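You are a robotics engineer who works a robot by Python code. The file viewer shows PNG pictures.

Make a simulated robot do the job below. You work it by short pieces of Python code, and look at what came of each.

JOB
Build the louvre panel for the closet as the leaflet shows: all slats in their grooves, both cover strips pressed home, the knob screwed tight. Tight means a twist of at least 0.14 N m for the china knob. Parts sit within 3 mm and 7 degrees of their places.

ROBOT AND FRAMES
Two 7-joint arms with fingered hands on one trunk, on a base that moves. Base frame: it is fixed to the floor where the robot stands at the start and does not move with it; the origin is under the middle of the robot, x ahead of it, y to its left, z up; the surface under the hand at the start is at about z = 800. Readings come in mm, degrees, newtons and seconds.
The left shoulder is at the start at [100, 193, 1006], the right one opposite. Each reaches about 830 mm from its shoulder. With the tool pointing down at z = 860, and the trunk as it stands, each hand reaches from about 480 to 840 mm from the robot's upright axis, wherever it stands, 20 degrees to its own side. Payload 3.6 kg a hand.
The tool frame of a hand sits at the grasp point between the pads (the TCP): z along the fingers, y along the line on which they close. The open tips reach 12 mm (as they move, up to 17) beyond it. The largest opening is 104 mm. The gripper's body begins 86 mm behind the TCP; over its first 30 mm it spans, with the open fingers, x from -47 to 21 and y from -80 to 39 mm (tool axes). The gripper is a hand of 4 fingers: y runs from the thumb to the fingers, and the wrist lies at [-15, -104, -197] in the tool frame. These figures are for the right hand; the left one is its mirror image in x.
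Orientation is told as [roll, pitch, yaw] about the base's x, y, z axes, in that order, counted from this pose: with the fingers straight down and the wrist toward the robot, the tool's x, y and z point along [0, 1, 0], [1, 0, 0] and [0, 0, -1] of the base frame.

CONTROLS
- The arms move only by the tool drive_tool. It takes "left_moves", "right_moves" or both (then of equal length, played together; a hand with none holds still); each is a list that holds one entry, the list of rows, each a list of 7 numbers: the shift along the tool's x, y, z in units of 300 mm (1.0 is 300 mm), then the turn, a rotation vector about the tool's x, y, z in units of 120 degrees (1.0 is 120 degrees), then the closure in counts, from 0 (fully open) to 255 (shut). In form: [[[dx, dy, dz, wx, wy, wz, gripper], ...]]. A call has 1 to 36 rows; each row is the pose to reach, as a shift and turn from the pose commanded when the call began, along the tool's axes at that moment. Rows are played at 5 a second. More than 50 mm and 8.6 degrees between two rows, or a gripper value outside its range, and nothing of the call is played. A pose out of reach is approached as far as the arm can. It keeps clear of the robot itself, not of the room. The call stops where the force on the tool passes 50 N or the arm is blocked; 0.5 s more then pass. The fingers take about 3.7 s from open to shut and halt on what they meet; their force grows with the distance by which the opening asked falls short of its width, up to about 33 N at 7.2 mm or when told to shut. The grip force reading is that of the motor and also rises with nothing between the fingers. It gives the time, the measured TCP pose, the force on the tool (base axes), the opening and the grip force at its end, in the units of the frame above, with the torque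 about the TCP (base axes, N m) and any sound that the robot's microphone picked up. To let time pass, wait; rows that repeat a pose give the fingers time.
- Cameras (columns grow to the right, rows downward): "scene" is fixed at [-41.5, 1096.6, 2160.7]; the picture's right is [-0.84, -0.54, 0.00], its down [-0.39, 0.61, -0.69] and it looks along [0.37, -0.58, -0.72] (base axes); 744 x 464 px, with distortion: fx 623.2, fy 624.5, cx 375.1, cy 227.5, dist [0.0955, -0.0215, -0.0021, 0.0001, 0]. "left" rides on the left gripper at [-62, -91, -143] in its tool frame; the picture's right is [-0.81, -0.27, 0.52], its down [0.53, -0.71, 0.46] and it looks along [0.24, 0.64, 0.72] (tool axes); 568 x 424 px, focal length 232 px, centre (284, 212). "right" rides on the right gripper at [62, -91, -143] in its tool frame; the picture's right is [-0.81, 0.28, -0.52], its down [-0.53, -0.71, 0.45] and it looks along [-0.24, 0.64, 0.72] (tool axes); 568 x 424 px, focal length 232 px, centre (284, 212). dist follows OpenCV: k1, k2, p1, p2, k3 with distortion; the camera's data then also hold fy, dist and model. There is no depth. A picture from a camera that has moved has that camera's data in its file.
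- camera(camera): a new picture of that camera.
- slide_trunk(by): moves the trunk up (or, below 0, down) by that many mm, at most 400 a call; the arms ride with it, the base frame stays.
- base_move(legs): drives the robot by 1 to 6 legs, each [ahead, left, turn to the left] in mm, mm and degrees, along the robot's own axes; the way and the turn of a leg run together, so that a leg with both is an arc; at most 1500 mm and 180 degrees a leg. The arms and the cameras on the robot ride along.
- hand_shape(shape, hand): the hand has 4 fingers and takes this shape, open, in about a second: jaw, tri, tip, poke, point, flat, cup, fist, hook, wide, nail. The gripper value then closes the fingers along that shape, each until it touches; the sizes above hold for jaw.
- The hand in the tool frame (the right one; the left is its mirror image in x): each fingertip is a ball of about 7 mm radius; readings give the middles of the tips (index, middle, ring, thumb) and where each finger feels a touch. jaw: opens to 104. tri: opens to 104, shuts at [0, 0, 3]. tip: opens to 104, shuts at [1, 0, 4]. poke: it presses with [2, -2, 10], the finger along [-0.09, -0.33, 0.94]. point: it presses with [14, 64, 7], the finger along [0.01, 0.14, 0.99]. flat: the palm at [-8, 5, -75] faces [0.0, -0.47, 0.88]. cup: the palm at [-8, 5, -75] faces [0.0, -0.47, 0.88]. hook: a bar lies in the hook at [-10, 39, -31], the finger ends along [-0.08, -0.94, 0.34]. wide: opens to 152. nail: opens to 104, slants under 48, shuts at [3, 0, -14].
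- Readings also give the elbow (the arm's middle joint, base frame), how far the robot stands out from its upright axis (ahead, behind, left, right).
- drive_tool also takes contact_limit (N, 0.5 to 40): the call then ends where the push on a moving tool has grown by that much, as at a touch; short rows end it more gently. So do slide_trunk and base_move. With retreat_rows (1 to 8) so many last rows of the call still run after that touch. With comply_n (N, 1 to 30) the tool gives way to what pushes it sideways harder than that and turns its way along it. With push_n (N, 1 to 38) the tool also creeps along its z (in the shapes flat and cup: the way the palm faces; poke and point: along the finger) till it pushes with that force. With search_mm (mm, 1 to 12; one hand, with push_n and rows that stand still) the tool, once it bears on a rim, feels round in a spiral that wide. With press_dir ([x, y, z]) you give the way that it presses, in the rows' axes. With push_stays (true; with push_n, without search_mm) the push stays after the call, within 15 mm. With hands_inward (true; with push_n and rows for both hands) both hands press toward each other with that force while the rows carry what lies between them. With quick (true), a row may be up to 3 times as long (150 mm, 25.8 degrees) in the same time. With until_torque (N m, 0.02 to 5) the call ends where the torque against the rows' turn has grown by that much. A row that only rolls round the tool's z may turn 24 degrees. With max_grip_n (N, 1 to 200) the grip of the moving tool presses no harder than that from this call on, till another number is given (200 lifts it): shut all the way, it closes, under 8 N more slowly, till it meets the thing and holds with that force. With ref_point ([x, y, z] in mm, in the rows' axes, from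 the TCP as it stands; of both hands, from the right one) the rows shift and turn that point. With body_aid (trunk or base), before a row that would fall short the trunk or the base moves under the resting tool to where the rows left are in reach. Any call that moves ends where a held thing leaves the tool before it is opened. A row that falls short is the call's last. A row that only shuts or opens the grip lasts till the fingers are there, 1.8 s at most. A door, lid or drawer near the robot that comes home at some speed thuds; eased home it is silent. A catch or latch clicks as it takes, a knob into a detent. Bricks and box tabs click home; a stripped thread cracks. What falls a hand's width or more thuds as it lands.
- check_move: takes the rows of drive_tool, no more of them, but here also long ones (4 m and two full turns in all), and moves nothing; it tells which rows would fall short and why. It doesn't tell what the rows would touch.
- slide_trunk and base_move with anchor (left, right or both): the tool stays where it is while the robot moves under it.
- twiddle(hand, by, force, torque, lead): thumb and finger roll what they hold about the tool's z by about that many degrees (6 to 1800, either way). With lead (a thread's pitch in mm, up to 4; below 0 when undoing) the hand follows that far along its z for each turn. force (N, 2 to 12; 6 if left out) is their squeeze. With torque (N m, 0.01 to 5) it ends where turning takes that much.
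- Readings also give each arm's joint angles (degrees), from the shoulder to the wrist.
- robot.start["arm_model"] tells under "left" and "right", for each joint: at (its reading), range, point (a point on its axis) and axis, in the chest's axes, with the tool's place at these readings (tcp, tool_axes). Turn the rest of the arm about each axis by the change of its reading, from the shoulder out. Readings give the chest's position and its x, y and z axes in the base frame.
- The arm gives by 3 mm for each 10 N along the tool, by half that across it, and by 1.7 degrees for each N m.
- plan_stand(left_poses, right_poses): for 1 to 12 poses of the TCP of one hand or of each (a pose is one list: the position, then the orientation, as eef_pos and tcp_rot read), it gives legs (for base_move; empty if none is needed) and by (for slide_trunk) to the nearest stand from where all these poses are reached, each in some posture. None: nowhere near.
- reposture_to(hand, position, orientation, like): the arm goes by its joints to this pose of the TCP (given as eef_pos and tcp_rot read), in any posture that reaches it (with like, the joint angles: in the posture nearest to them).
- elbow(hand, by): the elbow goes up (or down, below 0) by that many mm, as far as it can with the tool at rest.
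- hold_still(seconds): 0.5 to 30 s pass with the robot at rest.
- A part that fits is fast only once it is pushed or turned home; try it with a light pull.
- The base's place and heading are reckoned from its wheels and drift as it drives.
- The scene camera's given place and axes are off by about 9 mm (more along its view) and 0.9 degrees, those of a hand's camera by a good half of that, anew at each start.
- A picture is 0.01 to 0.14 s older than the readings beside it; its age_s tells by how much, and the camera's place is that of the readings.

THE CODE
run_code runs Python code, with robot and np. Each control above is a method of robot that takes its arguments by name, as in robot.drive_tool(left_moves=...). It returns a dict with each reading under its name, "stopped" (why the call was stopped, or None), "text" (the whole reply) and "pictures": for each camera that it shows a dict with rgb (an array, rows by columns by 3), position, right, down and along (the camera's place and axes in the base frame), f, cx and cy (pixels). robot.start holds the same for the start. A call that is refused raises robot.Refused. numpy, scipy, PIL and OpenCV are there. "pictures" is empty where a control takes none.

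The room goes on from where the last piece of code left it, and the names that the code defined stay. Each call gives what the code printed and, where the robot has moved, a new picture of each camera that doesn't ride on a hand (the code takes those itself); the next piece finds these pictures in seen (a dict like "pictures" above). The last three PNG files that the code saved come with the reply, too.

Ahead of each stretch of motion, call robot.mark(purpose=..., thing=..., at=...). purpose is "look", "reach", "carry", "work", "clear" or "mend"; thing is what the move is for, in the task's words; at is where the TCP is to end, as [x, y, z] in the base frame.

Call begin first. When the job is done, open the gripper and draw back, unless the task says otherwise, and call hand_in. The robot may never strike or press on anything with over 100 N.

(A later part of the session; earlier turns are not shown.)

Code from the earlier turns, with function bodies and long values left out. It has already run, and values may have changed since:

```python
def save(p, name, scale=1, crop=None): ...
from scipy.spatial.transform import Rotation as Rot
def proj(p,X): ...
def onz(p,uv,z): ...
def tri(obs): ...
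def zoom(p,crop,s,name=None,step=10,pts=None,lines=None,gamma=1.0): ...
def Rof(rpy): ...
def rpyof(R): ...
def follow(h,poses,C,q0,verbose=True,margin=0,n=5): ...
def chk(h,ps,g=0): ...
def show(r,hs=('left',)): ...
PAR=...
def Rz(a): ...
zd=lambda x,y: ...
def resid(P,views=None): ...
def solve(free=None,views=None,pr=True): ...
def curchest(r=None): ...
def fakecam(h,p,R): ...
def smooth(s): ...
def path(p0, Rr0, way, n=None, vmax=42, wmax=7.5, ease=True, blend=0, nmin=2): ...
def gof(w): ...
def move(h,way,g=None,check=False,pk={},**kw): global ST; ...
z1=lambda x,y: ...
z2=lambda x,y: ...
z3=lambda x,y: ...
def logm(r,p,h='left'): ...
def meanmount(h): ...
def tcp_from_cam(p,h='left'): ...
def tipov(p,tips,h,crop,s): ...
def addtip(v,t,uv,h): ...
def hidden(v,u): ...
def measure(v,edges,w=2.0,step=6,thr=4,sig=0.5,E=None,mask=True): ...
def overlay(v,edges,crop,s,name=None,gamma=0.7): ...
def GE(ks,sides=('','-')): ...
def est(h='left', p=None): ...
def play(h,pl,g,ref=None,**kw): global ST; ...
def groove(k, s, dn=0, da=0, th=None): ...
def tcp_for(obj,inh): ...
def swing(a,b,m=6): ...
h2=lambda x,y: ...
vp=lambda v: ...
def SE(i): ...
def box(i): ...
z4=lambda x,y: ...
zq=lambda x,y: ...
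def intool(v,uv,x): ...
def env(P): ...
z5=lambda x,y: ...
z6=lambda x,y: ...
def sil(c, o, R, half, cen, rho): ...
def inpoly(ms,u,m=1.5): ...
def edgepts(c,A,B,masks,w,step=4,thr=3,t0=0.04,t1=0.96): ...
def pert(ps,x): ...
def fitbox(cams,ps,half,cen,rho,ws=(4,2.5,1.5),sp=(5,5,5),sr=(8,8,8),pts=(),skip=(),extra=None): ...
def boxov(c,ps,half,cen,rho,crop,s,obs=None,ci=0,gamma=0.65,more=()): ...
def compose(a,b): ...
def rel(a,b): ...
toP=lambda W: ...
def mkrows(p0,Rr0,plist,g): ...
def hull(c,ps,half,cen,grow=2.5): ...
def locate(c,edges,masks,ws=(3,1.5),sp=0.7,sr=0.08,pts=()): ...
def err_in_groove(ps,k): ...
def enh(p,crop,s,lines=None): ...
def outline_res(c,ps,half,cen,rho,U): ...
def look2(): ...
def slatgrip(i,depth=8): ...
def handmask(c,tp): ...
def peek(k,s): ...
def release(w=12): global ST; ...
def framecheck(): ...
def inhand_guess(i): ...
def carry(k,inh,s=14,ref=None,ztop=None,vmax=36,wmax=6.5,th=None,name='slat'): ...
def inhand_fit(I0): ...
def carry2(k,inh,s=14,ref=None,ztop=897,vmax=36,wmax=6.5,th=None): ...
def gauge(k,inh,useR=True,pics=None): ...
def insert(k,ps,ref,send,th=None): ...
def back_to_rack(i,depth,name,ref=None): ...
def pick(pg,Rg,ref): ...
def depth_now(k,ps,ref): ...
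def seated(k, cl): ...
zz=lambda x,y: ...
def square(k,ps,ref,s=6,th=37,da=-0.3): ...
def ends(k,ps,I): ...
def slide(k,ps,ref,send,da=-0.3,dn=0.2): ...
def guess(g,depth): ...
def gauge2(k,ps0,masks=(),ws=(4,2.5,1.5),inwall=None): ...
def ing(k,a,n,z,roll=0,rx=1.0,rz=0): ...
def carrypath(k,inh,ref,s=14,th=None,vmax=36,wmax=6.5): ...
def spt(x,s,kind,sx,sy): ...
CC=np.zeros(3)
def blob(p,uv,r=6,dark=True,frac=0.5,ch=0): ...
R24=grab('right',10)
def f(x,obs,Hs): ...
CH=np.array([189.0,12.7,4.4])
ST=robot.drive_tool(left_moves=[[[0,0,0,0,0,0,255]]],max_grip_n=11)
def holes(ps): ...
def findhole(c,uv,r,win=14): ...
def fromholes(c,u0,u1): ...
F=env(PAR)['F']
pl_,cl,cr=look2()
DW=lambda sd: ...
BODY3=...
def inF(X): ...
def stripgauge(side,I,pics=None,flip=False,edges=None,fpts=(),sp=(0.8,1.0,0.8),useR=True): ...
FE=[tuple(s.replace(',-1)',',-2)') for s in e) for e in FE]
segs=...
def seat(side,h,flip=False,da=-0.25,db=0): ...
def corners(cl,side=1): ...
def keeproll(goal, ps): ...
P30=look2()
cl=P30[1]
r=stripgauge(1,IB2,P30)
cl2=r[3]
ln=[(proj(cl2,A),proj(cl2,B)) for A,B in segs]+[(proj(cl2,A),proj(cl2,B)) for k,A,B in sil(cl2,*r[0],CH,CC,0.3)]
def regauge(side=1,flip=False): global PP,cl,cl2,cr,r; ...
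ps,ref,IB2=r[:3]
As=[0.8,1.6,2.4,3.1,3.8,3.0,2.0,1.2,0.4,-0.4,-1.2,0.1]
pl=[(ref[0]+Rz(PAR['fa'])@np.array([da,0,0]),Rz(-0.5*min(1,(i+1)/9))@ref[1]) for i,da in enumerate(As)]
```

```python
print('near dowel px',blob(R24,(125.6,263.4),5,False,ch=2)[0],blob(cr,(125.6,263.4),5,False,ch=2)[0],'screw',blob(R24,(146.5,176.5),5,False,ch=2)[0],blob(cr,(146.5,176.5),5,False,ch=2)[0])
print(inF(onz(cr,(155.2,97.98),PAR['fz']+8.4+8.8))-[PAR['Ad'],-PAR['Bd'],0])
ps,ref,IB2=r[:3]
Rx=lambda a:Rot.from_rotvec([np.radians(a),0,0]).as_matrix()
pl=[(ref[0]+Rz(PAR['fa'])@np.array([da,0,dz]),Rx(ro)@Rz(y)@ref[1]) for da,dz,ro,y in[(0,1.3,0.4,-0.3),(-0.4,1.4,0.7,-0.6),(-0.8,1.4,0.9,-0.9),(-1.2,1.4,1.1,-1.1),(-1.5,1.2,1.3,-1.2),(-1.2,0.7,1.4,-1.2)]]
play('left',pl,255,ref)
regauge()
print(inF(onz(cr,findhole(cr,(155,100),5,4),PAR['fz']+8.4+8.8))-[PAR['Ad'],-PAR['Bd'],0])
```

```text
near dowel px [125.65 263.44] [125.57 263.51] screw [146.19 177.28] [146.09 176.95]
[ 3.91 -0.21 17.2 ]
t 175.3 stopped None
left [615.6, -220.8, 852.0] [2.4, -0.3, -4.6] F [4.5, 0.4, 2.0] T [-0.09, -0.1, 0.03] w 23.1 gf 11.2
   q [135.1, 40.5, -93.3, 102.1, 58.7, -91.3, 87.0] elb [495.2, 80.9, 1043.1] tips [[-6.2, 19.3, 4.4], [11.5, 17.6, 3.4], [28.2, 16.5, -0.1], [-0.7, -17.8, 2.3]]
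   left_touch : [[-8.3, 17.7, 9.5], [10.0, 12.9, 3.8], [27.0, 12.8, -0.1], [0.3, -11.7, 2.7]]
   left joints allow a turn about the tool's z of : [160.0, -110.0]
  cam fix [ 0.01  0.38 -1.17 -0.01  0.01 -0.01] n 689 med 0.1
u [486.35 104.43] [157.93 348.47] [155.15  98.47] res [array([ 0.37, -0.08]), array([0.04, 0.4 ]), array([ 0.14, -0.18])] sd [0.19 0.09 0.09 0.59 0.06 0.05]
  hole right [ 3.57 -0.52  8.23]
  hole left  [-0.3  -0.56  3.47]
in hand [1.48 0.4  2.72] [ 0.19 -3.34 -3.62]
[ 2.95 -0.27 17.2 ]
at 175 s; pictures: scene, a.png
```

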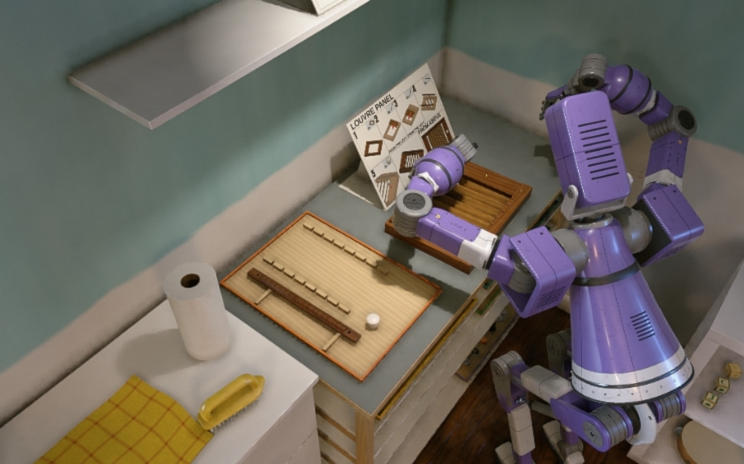

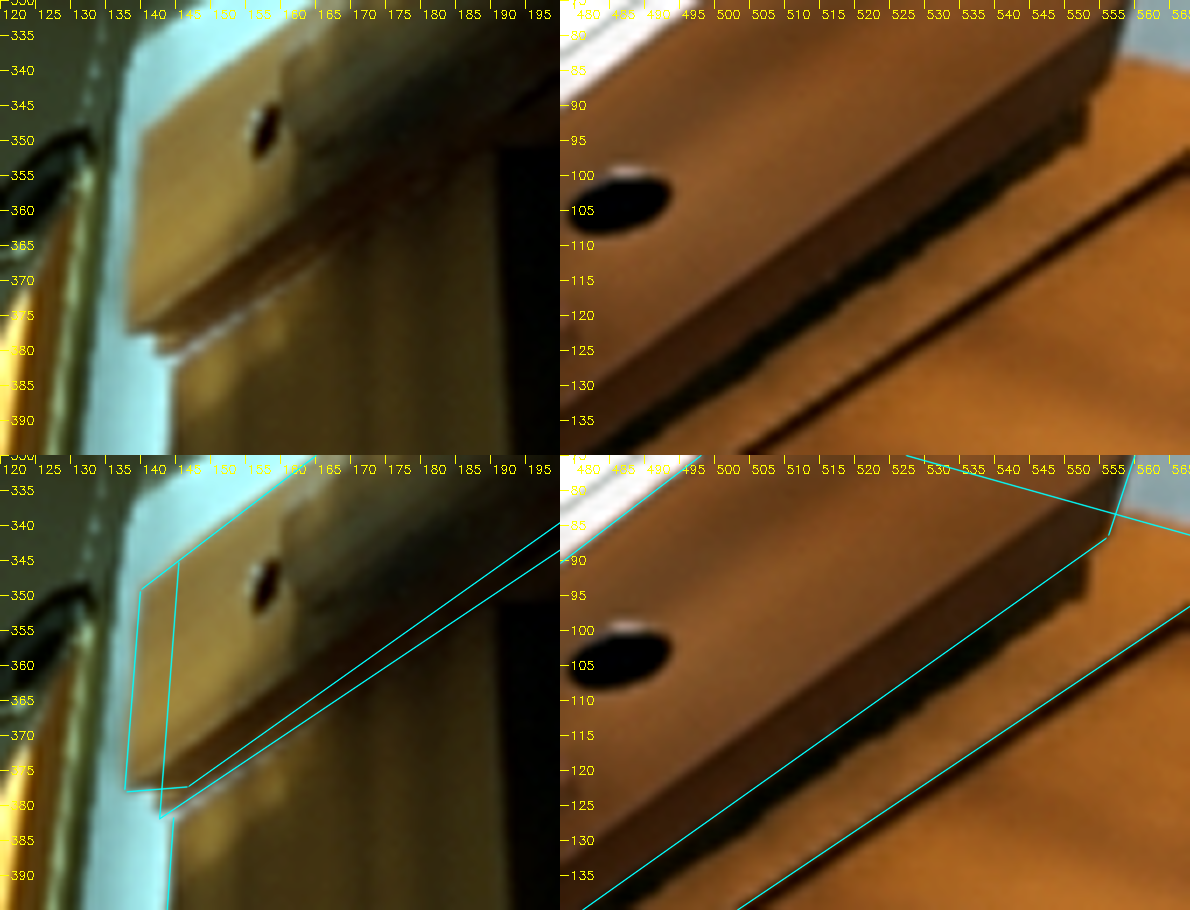

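```python
ps,ref,IB2=r[:3]
pl=[(ref[0]+Rz(PAR['fa'])@np.array([da,0.2,dz]),Rx(ro)@ref[1]) for da,dz,ro in[(0,0.8,0.2),(0.2,1.4,0.4),(0.3,1.9,0.6)]]
play('left',pl,255,ref)
regauge()
u=findhole(cr,(155,100),5,4);print(u,inF(onz(cr,u,PAR['fz']+8.4+8.8))-[PAR['Ad'],-PAR['Bd'],0])
```

```text
t 176.2 stopped None
left [615.6, -220.8, 852.5] [2.9, 0.0, -4.9] F [4.1, -2.5, -1.1] T [-0.01, -0.03, 0.01] w 22.6 gf 11.5
   q [135.2, 40.3, -93.3, 101.8, 59.1, -91.4, 86.2] elb [495.7, 82.5, 1043.6] tips [[-5.1, 18.9, 3.7], [11.5, 17.6, 3.4], [28.2, 16.5, -0.1], [0.0, -18.3, 3.1]]
   left_touch : [[-7.6, 18.3, 9.0], [10.1, 13.0, 3.4], [27.1, 12.3, 0.1], [0.1, -12.5, 2.6]]
   left joints allow a turn about the tool's z of : [150.0, -110.0]
  cam fix [ 0.02  0.64 -0.19  0.03 -0.01 -0.01] n 580 med 0.2
u [485.04 103.02] [159.15 349.81] [154.84  98.31] res [array([ 0.23, -0.  ]), array([-0.07,  0.29]), array([ 0.16, -0.12])] sd [0.18 0.09 0.09 0.59 0.06 0.04]
  hole right [ 3.55 -0.12  8.24]
  hole left  [-0.99 -0.16  3.78]
in hand [1.86 0.29 2.82] [-0.04 -3.74 -3.91]
[154.84  98.31] [ 3.07  0.17 17.2 ]
at 176 s; pictures: scene, a.png
```

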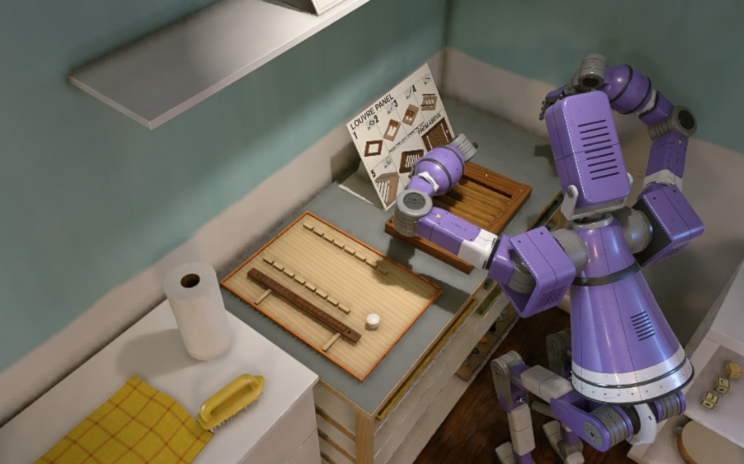

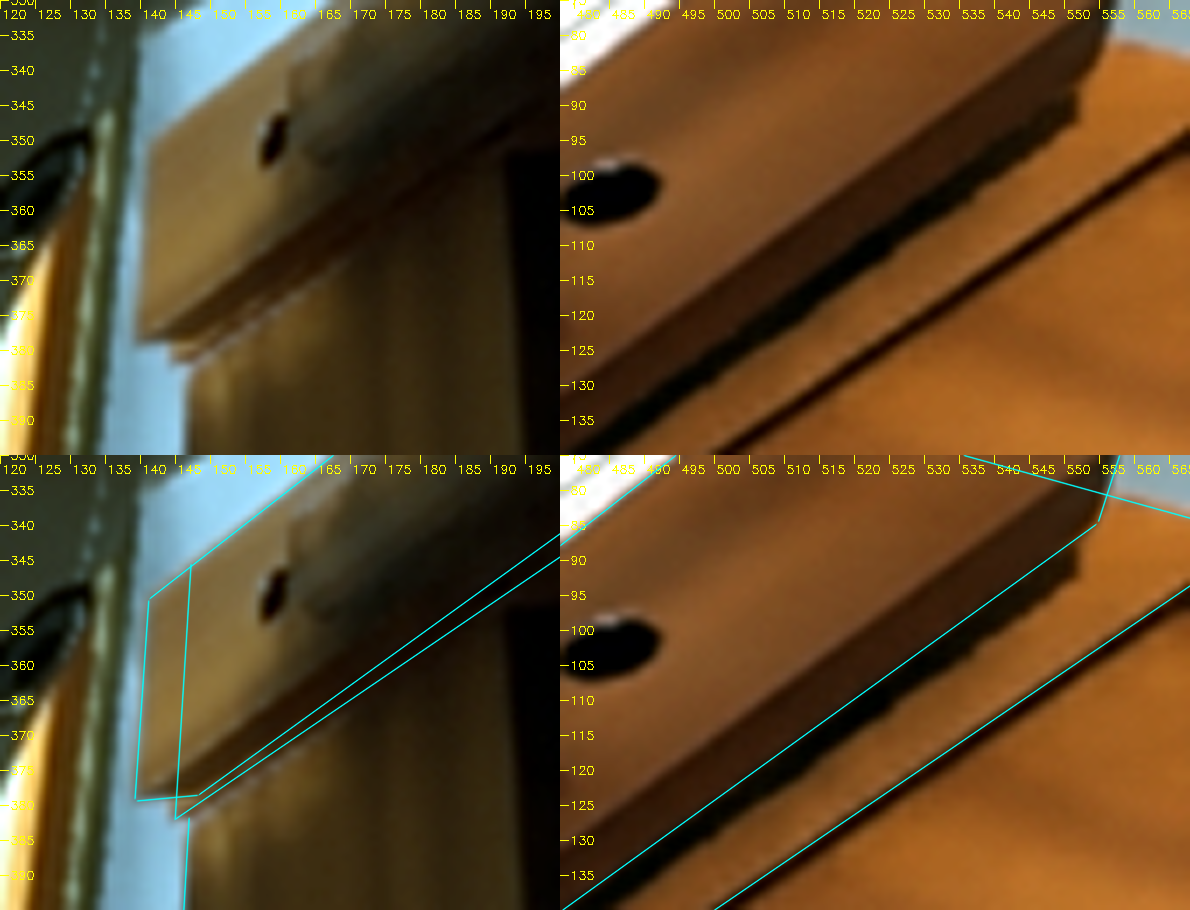

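```python
C=curchest();q0=ST['left_joint angles'];cur=list(ST['left_eef_pos'])+list(ST['left_tcp_rot'])
fd=np.array([0.09,-0.33,0.94]);fd/=np.linalg.norm(fd)
def Rpoke(yaw):
    R=Rof([0,0,yaw]);v=R@fd;ax=np.cross(v,[0,0,-1]);return Rot.from_rotvec(ax/np.linalg.norm(ax)*np.arccos(-v[2])).as_matrix()@R
print(rpyof(Rpoke(-50)),Rpoke(-50)@fd)
pk=lambda x,y,yaw:[x,y,862]+list(rpyof(Rpoke(yaw)))
W=[cur,pk(609,-360,-50),pk(618,-77,-50),[671,341,850,0,0,-93],[671,341,823,0,0,-93],[660,320,880,0,0,-93],[520,60,885,0,0,-140],[366,-211,847,0,0,-182],pk(362,-352,-160),pk(371,-70,-160),[484,277,830,0,0,-90],[485,-380,870,0,0,-90]]
follow('left',np.array(W,float),C,q0);print()
print(chk('left',W[1:8]))
```

```text
[ -5.47 -19.26 -49.07] [ 0. -0. -1.]
[ 616. -221.  852.    3.    0.   -5.] [135.  40. -93. 101.  59. -91.  86.] 0.0 elb [ 495.   82. 1044.]
[ 609. -360.  862.   -5.  -19.  -49.] [129.  39. -92.  97.  49. -47.  59.] 0.1 0.1 elb [ 497.   73. 1016.]
[618. -77. 862.  -5. -19. -49.] [132.  89. -95. 120.  78. -34.  21.] 0.0 0.2 elb [ 377.  310. 1012.]
[671. 341. 850.   0.   0. -93.] [ 152.   72. -147.   16.  157. -104. -122.] 30.5 30.5 elb [ 447.  233. 1009.]
[671. 341. 823.   0.   0. -93.] [ 152.   74. -147.   21.  157. -100. -122.] 27.0 28.8 elb [ 442.  241. 1008.]
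[660. 320. 880.   0.   0. -93.] [ 160.   71. -147.   17.  154. -108. -116.] 14.7 24.8 elb [ 449.  229. 1031.]
[ 520.   60.  885.    0.    0. -140.] [ 170.   65. -147.   79.  151. -100. -107.] 58.6 58.6 elb [ 434.  233. 1093.]
[ 366. -211.  847.    0.    0. -182.] [ 156.   30. -120.  105.  150.  -72.  -99.] 0.2 52.5 elb [ 473.   46. 1132.]
[ 362. -352.  862.   -5.  -19. -159.] [ 139.   16. -109.   73.  164.  -75.  -88.] 0.0 0.1 elb [ 474.  -45. 1063.]
[ 371.  -70.  862.   -5.  -19. -159.] [ 152.   67. -119.  116.  153.  -82.  -90.] 0.1 0.1 elb [ 446.  228. 1058.]
[484. 277. 830.   0.   0. -90.] [ 165.  123.  -99.   95.  110. -108.  -74.] 0.2 0.2 elb [232. 358. 918.]
[ 485. -380.  870.    0.    0.  -90.] [ 153.   24. -116.   90.  114.  -39.   -1.] 0.1 0.1 elb [ 470.    6. 1126.]

left hand would fall short: row 3, 4, 5 (row 3: the arm is stretched; short by 43.0 mm and 5.0 degrees; another posture of the arm reaches the last pose; with body_aid the robot looks for a place from which the rows are in reach)
left fingertips at the last pose, as now bent (base frame): [[345.0, -204.0, 844.0], [345.0, -220.0, 844.0], [346.0, -237.0, 848.0], [382.0, -210.0, 845.0]]
at 176 s; pictures: scene
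```

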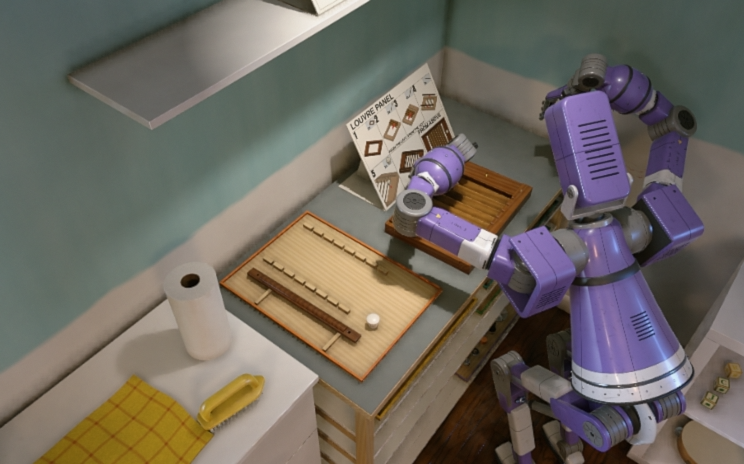

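```python
ps,ref,IB2=r[:3]
PT=np.array([-2,-2,10.])
def poketcp(X,yaw): R=Rpoke(yaw);return np.array(X)-R@PT,R
hov=poketcp(F(PAR['Ad']+2.5,-141,8.3+8.8+4+20),-45)
robot.mark(purpose='clear',thing='first cover strip',at=(ref[0]+[0,0,30]).tolist())
play('left',[(ref[0],ref[1])],gof(36),ref)
up=(ref[0]+[0,0,34],ref[1])
robot.mark(purpose='reach',thing='first cover strip, over the right dowel',at=(hov[0]-[0,0,20]).tolist())
pl=path(*ref,swing(up,(hov[0]+[0,0,2],hov[1])),blend=10,vmax=36,wmax=7.5)
play('left',pl,gof(36),ref)
ST=robot.hand_shape(shape='poke',hand='left');show(ST)
pl_,cl,cr=look2();tp=tcp_from_cam(pl_)
u=findhole(cr,(155,100),5,4);print(u,inF(onz(cr,u,PAR['fz']+8.4+8.8))-[PAR['Ad'],-PAR['Bd'],0])
zoom(cl,(100,60,568,424),3,'a.png',20,gamma=0.65,pts=[proj(cl,tp[0]+tp[1]@PT)])
zoom(cr,(60,20,220,150),7,'b.png',10,gamma=0.65,pts=[proj(cr,tp[0]+tp[1]@PT)])
```

```text
t 178.4 stopped None
left [615.7, -220.5, 852.4] [3.0, 0.1, -4.9] F [0.0, 0.0, -0.4] T [-0.03, 0.02, 0.04] w 35.1 gf 0.1
   q [135.1, 40.1, -93.2, 101.3, 59.2, -91.3, 85.9] elb [494.3, 82.6, 1043.9] tips [[-5.8, 25.0, 3.8], [10.5, 25.2, 3.7], [28.2, 25.9, 0.8], [0.2, -25.8, 3.6]]
   left_mean force : [0.15, -0.38, -0.15]
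   right_mean force : [0.12, -0.18, 0.02]
   left joints allow a turn about the tool's z of : [150.0, -110.0]
t 180.9 stopped None
left [611.2, -355.3, 892.2] [-5.4, -18.8, -44.0] F [-0.2, 0.2, 0.4] T [0.05, -0.01, -0.04] w 36.2 gf 0.0
   q [131.1, 37.8, -89.1, 98.0, 49.6, -54.1, 62.4] elb [497.4, 67.4, 1027.0] tips [[-5.8, 25.0, 3.8], [10.5, 25.2, 3.7], [28.2, 25.9, 0.8], [0.2, -25.8, 3.6]]
   left joints allow a turn about the tool's z of : [110.0, -130.0]
t 182.5 stopped None
left [610.7, -356.1, 892.3] [-5.4, -19.0, -44.1] F [1.0, 0.2, -0.8] T [0.0, 0.01, -0.01] w 0.2 gf 0.1
   q [131.0, 38.0, -89.1, 98.2, 49.5, -54.2, 62.5] elb [498.9, 69.3, 1028.5] tips [[-1.1, 6.0, 3.7], [8.8, -4.2, -44.7], [25.0, -7.4, -51.6], [-10.6, 1.1, -37.4]]
[154.53  98.14] [ 3.2   0.62 17.2 ]
at 182 s; pictures: scene, a.png, b.png
```

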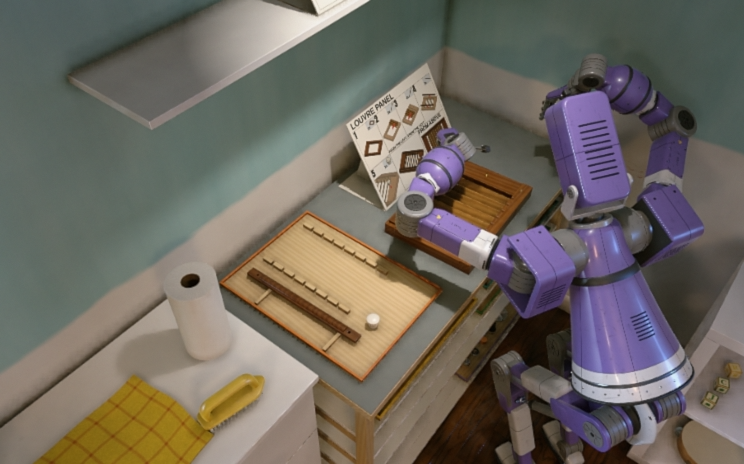

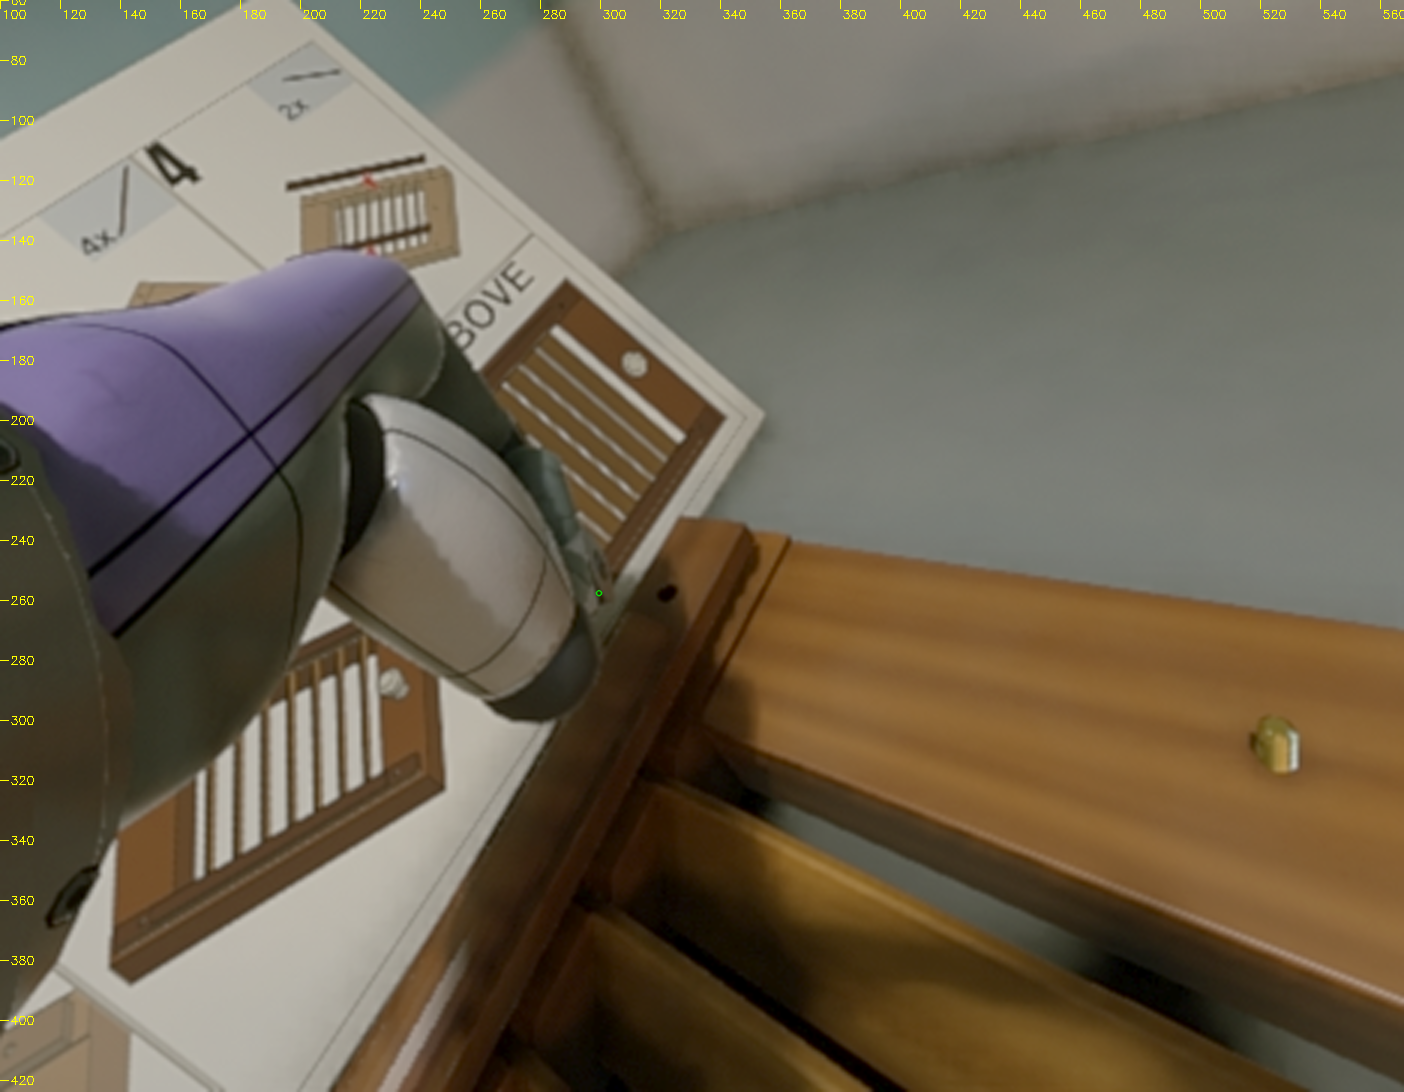

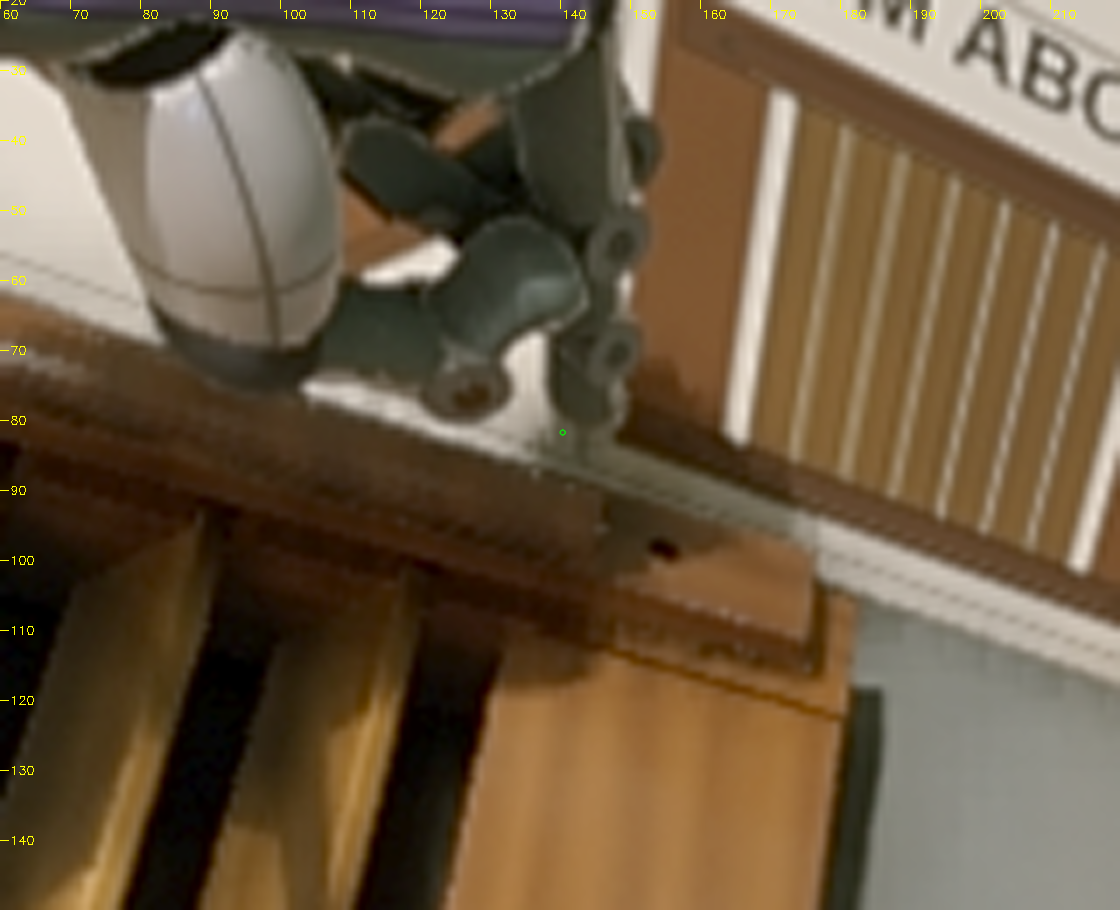

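```python
P31=(pl_,cl,cr)
X,res=tri([(cl,findhole(cl,(322.5,257.7),7,3)),(cr,u)]);print(inF(X)-[PAR['Ad'],-PAR['Bd'],8.8],res)
BC=np.array([-1.3,5.5,3.7]);ref=est('left',pl_)
def ball(X,R): return np.array(X)+[0,0,7.5]-R@BC,R
pl=[ball(F(PAR['Ad']+1.8,-141,21+h),ref[1]) for h in(15,9,4.5,2.5,1,-0.5,-2,-3.5)]
play('left',pl,0,ref,contact_limit=1.8)
pl_,cl,cr=look2();ref=est('left',pl_);print('ball bottom',inF(ref[0]+ref[1]@BC)-[PAR['Ad'],0,7.5])
def rhole(cl,cr,X0):
    ul=findhole(cl,proj(cl,X0),8,7);ur=findhole(cr,proj(cr,X0),5,3);X,res=tri([(cl,ul),(cr,ur)]);v=inF(X)
    print('hole',v-[np.sign(v[0])*PAR['Ad'],-PAR['Bd'],8.8],res,ur)
    a=ul.astype(int);b=ur.astype(int)
    save(np.hstack([enh(cl,(a[0]-50,a[1]-50,a[0]+50,a[1]+50),7),enh(cr,(b[0]-35,b[1]-35,b[0]+35,b[1]+35),10)]),'a.png');return X
X=rhole(cl,cr,X)
```

```text
[2.19 0.54 9.5 ] [array([-0., -0.]), array([-0.,  0.])]
t 184.6 stopped stopped in row 7 (left hand): the force on the tool changed by as much as was asked; the commanded pose now lies on the row's line, as far along as the tool got
left [607.3, -354.0, 871.0] [-5.4, -18.9, -44.0] F [0.1, -0.5, -0.6] T [0.0, -0.01, -0.02] w 0.2 gf 0.2
   q [128.3, 38.4, -89.2, 99.4, 45.9, -53.6, 64.5] elb [496.7, 71.2, 1014.9] tips [[-2.7, -1.6, 1.5], [8.8, -3.2, -47.1], [25.1, -7.3, -55.1], [-5.5, -2.7, -40.5]]
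   left joints allow a turn about the tool's z of : [30.0, -140.0]
   stopped in row 7 (left hand) : the force on the tool changed by as much as was asked; the commanded pose now lies on the row's line, as far along as the tool got
ball bottom [   2.01 -140.67   22.95]
hole [3.44 0.65 8.55] [array([0.1, 0. ]), array([-0., -0.])] [154.53  97.98]
at 185 s; pictures: scene, a.png
```

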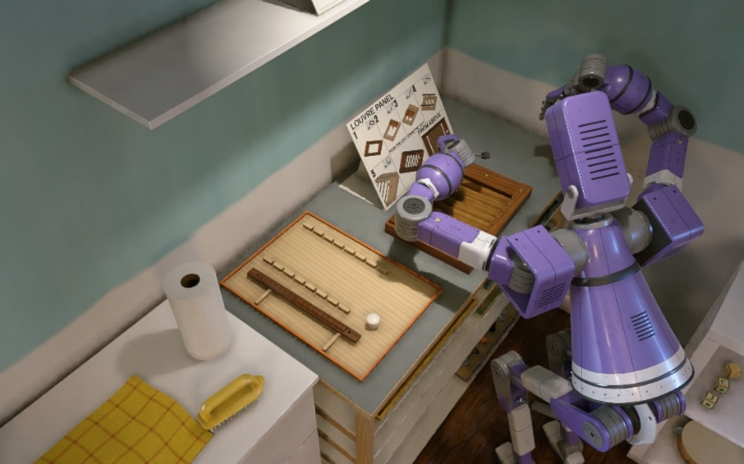

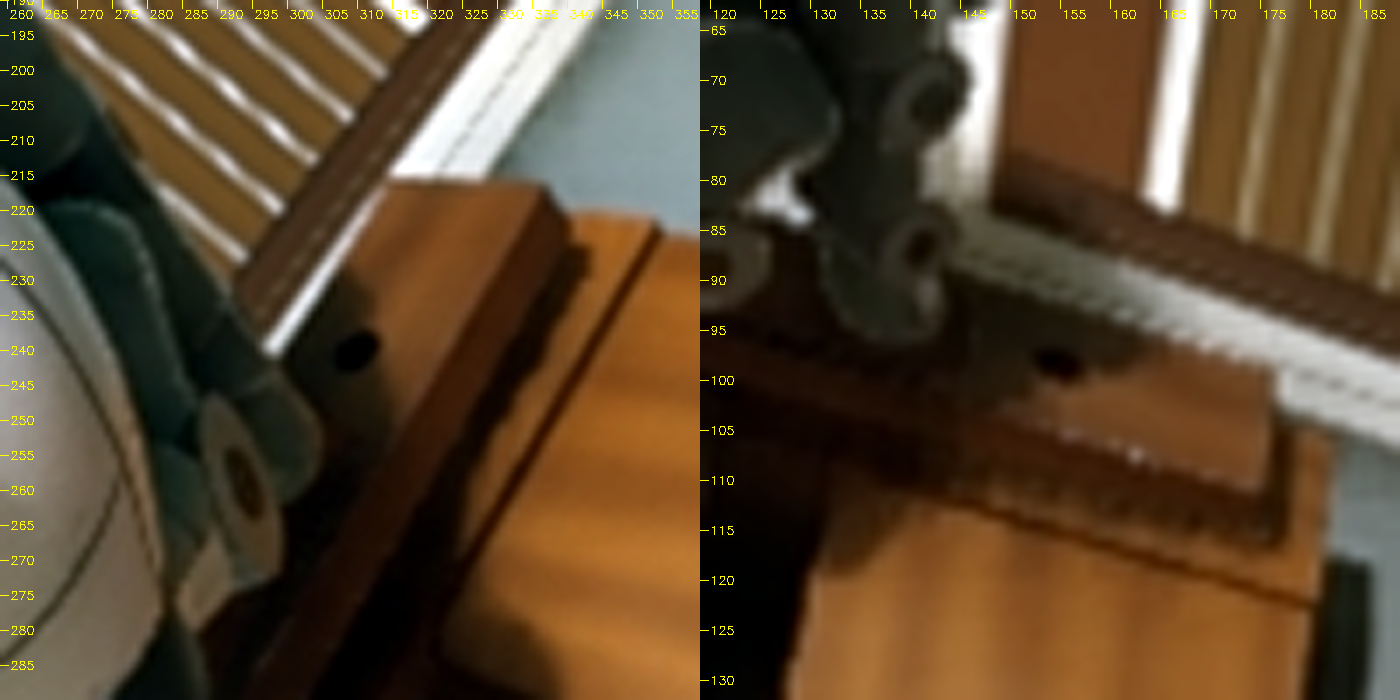

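```python
print('PT',inF(ref[0]+ref[1]@PT)-[PAR['Ad'],0,0])
p0=inF(ref[0]+ref[1]@PT)
tip=lambda X,R:(np.array(X)-R@PT,R)
pl=[tip(F((p0[0]+PAR['Ad']+2.6)/2,-140,p0[2]+1.5),ref[1]),tip(F(PAR['Ad']+2.8,-140.5,p0[2]+1.0),ref[1])]
play('left',pl,0,ref)
ref=est('left');print('PT',inF(ref[0]+ref[1]@PT)-[PAR['Ad'],0,0])
robot.mark(purpose='work',thing='first cover strip, right dowel',at=(ref[0]+[-3,0,-9]).tolist())
pl=[(ref[0]+Rz(PAR['fa'])@np.array([da,0,dz]),ref[1]) for da,dz in[(0,-0.5),(0,-0.5),(0,-0.5),(-0.8,-0.5),(-1.7,-0.5),(-2.6,-0.5),(-3.5,-0.5),(-4.3,-0.5),(-4.8,-0.5)]]
play('left',pl,0,ref,push_n=2.5)
pl_,cl,cr=look2();ref=est('left',pl_);print('PT',inF(ref[0]+ref[1]@PT)-[PAR['Ad'],0,0])
X=rhole(cl,cr,X+[-2,0,-3])
```

```text
PT [  -2.62 -138.22   22.15]
t 185.4 stopped None
left [613.6, -355.9, 871.8] [-5.4, -18.9, -44.0] F [0.1, -0.2, 0.0] T [0.01, 0.01, 0.01] w 0.2 gf 0.0
   q [128.3, 37.8, -89.1, 97.7, 46.6, -52.9, 63.3] elb [498.8, 68.3, 1016.6] tips [[-3.3, 0.1, 4.1], [8.8, -3.2, -47.1], [25.1, -7.3, -55.1], [-5.5, -2.7, -40.5]]
   left joints allow a turn about the tool's z of : [30.0, -130.0]
PT [   3.98 -140.72   23.14]
t 187.7 stopped None
left [609.3, -355.7, 870.6] [-5.4, -19.0, -44.1] F [1.1, -0.2, 2.3] T [-0.05, -0.03, 0.04] w 0.2 gf 0.1
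   q [128.0, 38.0, -88.9, 98.9, 45.7, -53.6, 64.2] elb [499.0, 70.1, 1015.4] tips [[-2.0, 1.7, 3.1], [8.8, -3.2, -47.1], [25.1, -7.3, -55.1], [-5.5, -2.7, -40.5]]
   left_touch : [[-4.3, 4.2, 10.3], None, None, None]
   left joints allow a turn about the tool's z of : [30.0, -140.0]
PT [  -0.61 -140.06   22.54]
hole [2.13 0.73 8.86] [array([0.8, 0.3]), array([-0. , -0.5])] [154.38  98.96]
at 188 s; pictures: scene, a.png
```

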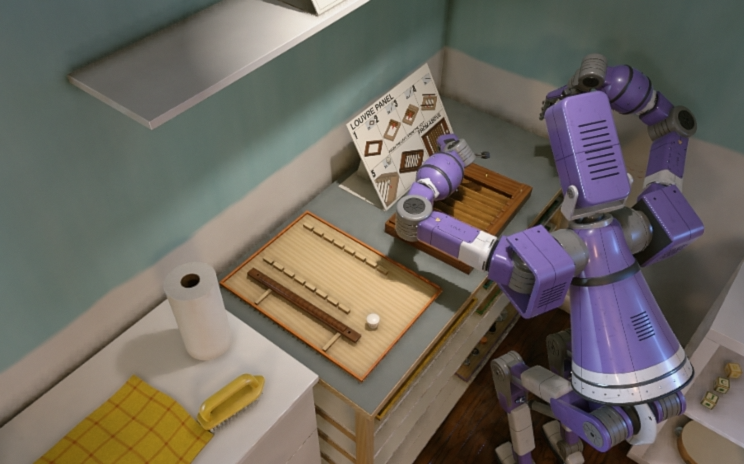

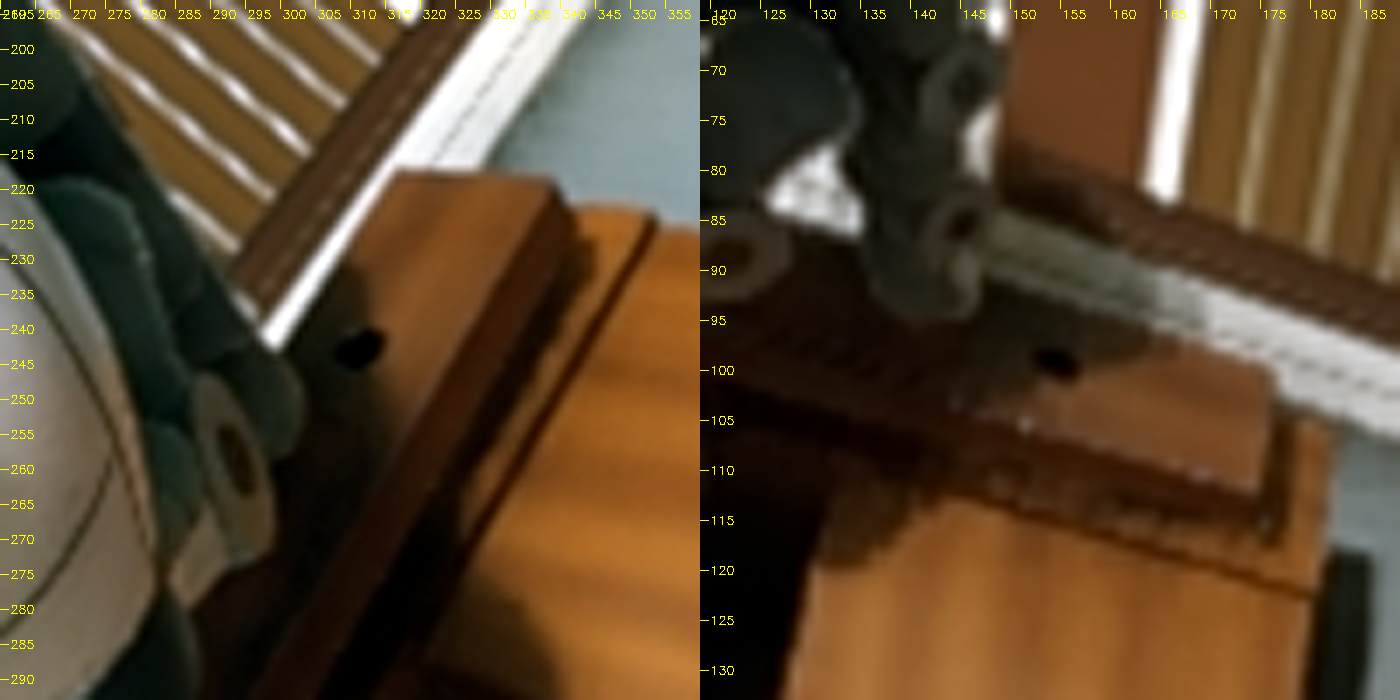

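```python
pl=[(ref[0]+Rz(PAR['fa'])@np.array([da,db,0]),ref[1]) for da,db in[(-0.6,-0.3),(-1.2,-0.6),(-1.8,-0.8),(-2.4,-0.9),(-2.9,-1.0),(-3.2,-1.0)]]
play('left',pl,0,ref,push_n=3)
pl_,cl,cr=look2();ref=est('left',pl_);print('PT',inF(ref[0]+ref[1]@PT)-[PAR['Ad'],0,0])
X=rhole(cl,cr,X+[-2,0,-3])
```

```text
t 189.3 stopped None
left [605.7, -355.9, 863.8] [-5.5, -19.0, -44.0] F [-1.3, 0.5, 3.1] T [-0.03, -0.01, 0.0] w 0.2 gf 0.1
   q [127.1, 37.9, -88.9, 99.5, 44.4, -53.7, 65.3] elb [496.5, 70.4, 1011.4] tips [[-2.0, 1.7, 3.1], [8.8, -3.2, -47.1], [25.1, -7.3, -55.1], [-5.5, -2.7, -40.5]]
   left_touch : [[-0.7, 2.6, 9.9], None, None, None]
   left joints allow a turn about the tool's z of : [30.0, -140.0]
PT [  -4.79 -140.96   15.82]
hole [-3.75  4.72 14.96] [array([-3.8, -1.6]), array([0.2, 2.5])] [150.76  95.18]
at 189 s; pictures: scene, a.png
```

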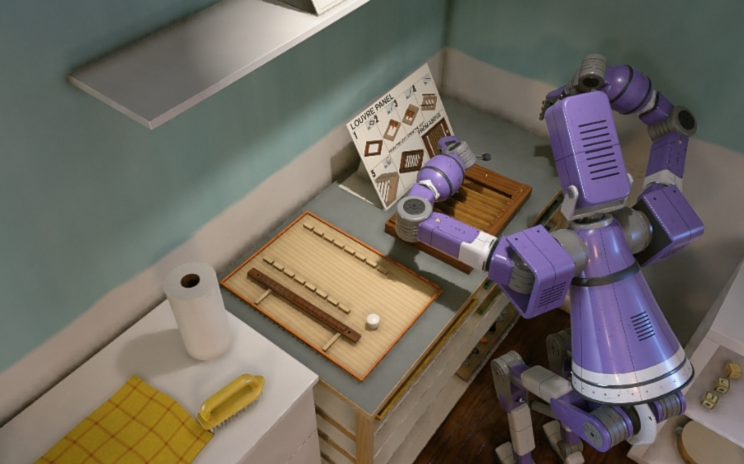

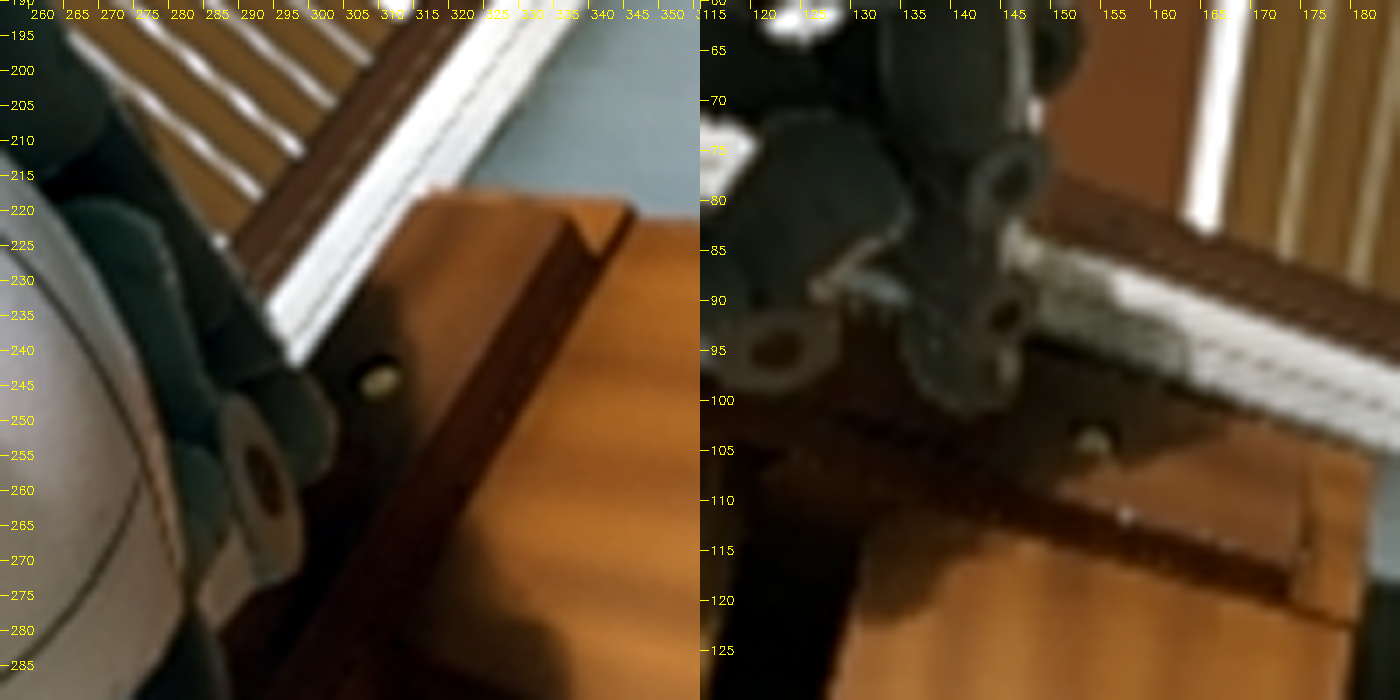

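```python
pl=[(ref[0]+Rz(PAR['fa'])@np.array([da,0,dz]),ref[1]) for da,dz in[(1.2,1.3),(2.6,1.0)]]
play('left',pl,0,ref)
ST=robot.drive_tool(left_moves=[[[0,0,0,0,0,0,0]]*7],push_n=22);show(ST);print(ST['text'][-400:])
pl_,cl,cr=look2();ref=est('left',pl_);print('PT',inF(ref[0]+ref[1]@PT)-[PAR['Ad'],0,0])
def endview(cl,cr,X0,side=1):
    a=proj(cl,X0).astype(int);b=proj(cr,X0).astype(int);ps0=seat(side,0)
    cl2,segs=locate(cl,FE,[BODY3,hull(cl,(X0,ps0[1]),np.array([45,12.7,10]),CC,2)],sp=0.9,sr=0.07)
    def ln(c):
        sb=np.sign(inF(X0)[1]);out=[]
        for sa in(-1,1):
            for z in(0,8.8): out.append((proj(c,F(side*PAR['Ad']+sa*12.7,sb*130,z)),proj(c,F(side*PAR['Ad']+sa*12.7,sb*189,z))))
        out.append((proj(c,F(side*PAR['Ad']-12.7,sb*189,8.8)),proj(c,F(side*PAR['Ad']+12.7,sb*189,8.8))));return out
    ims=[enh(cl2,(a[0]-45,a[1]-45,a[0]+45,a[1]+45),7,l_) for l_ in(None,ln(cl2))]
    im=np.hstack(ims)
    if 35<b[0]<500 and 35<b[1]<380: im=np.vstack([im,np.hstack([enh(cr,(b[0]-31,b[1]-31,b[0]+32,b[1]+32),10,l_) for l_ in(None,ln(cr))])])
    save(im,'a.png')
endview(cl,cr,F(PAR['Ad'],-165,8))
```

```text
t 189.8 stopped None
left [607.2, -356.7, 863.7] [-5.4, -18.9, -44.0] F [-0.4, -0.4, 1.7] T [-0.06, 0.02, -0.01] w 0.2 gf 0.0
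   q [127.1, 37.9, -88.9, 99.0, 44.8, -53.5, 64.7] elb [496.5, 70.4, 1011.4] tips [[-1.9, 0.5, 3.2], [8.8, -3.2, -47.1], [25.1, -7.3, -55.1], [-5.5, -2.7, -40.5]]
   left_touch : [[-1.5, 2.3, 9.9], None, None, None]
   left joints allow a turn about the tool's z of : [30.0, -140.0]
t 191.6 stopped None
left [606.5, -357.5, 862.4] [-5.8, -20.2, -44.0] F [-2.4, 3.0, 22.0] T [-0.18, -0.01, -0.01] w 0.2 gf 0.1
   q [125.9, 38.2, -88.4, 99.3, 42.7, -52.6, 65.6] elb [499.3, 72.5, 1004.4] tips [[-1.9, 0.5, 3.2], [8.8, -3.2, -47.1], [25.1, -7.3, -55.1], [-5.5, -2.7, -40.5]]
   left_mean force : [-1.06, 1.55, 16.51]
   left_touch : [[-3.1, 4.7, 9.9], None, None, None]
   right_mean force : [-0.14, 0.06, 0.15]
   left joints allow a turn about the tool's z of : [30.0, -140.0]
   heard : snap
.8, 102.0, -93.0, 104.4, -131.6]
right_elbow: [47.7, -563.0, 1089.7]
left joints allow a turn about the tool's z of: [30.0, -140.0]
trunk travel left (down, up): [-238.0, 298.0]
robot x, y, heading: [-0.1, -46.3, -31.6]
stands out: [714.0, 294.0, 427.0, 484.0]
chest position: [69.2, -91.5, 1023.1]
chest axes: [[0.6793, -0.4144, -0.6057], [0.5208, 0.8537, 0.0], [0.517, -0.3155, 0.7957]]
heard: snap
PT [  -2.92 -141.64   14.32]
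  cam fix [-0.01 -0.2  -0.31  0.   -0.01 -0.02] n 394 med 0.23
at 192 s; pictures: scene, a.png
```

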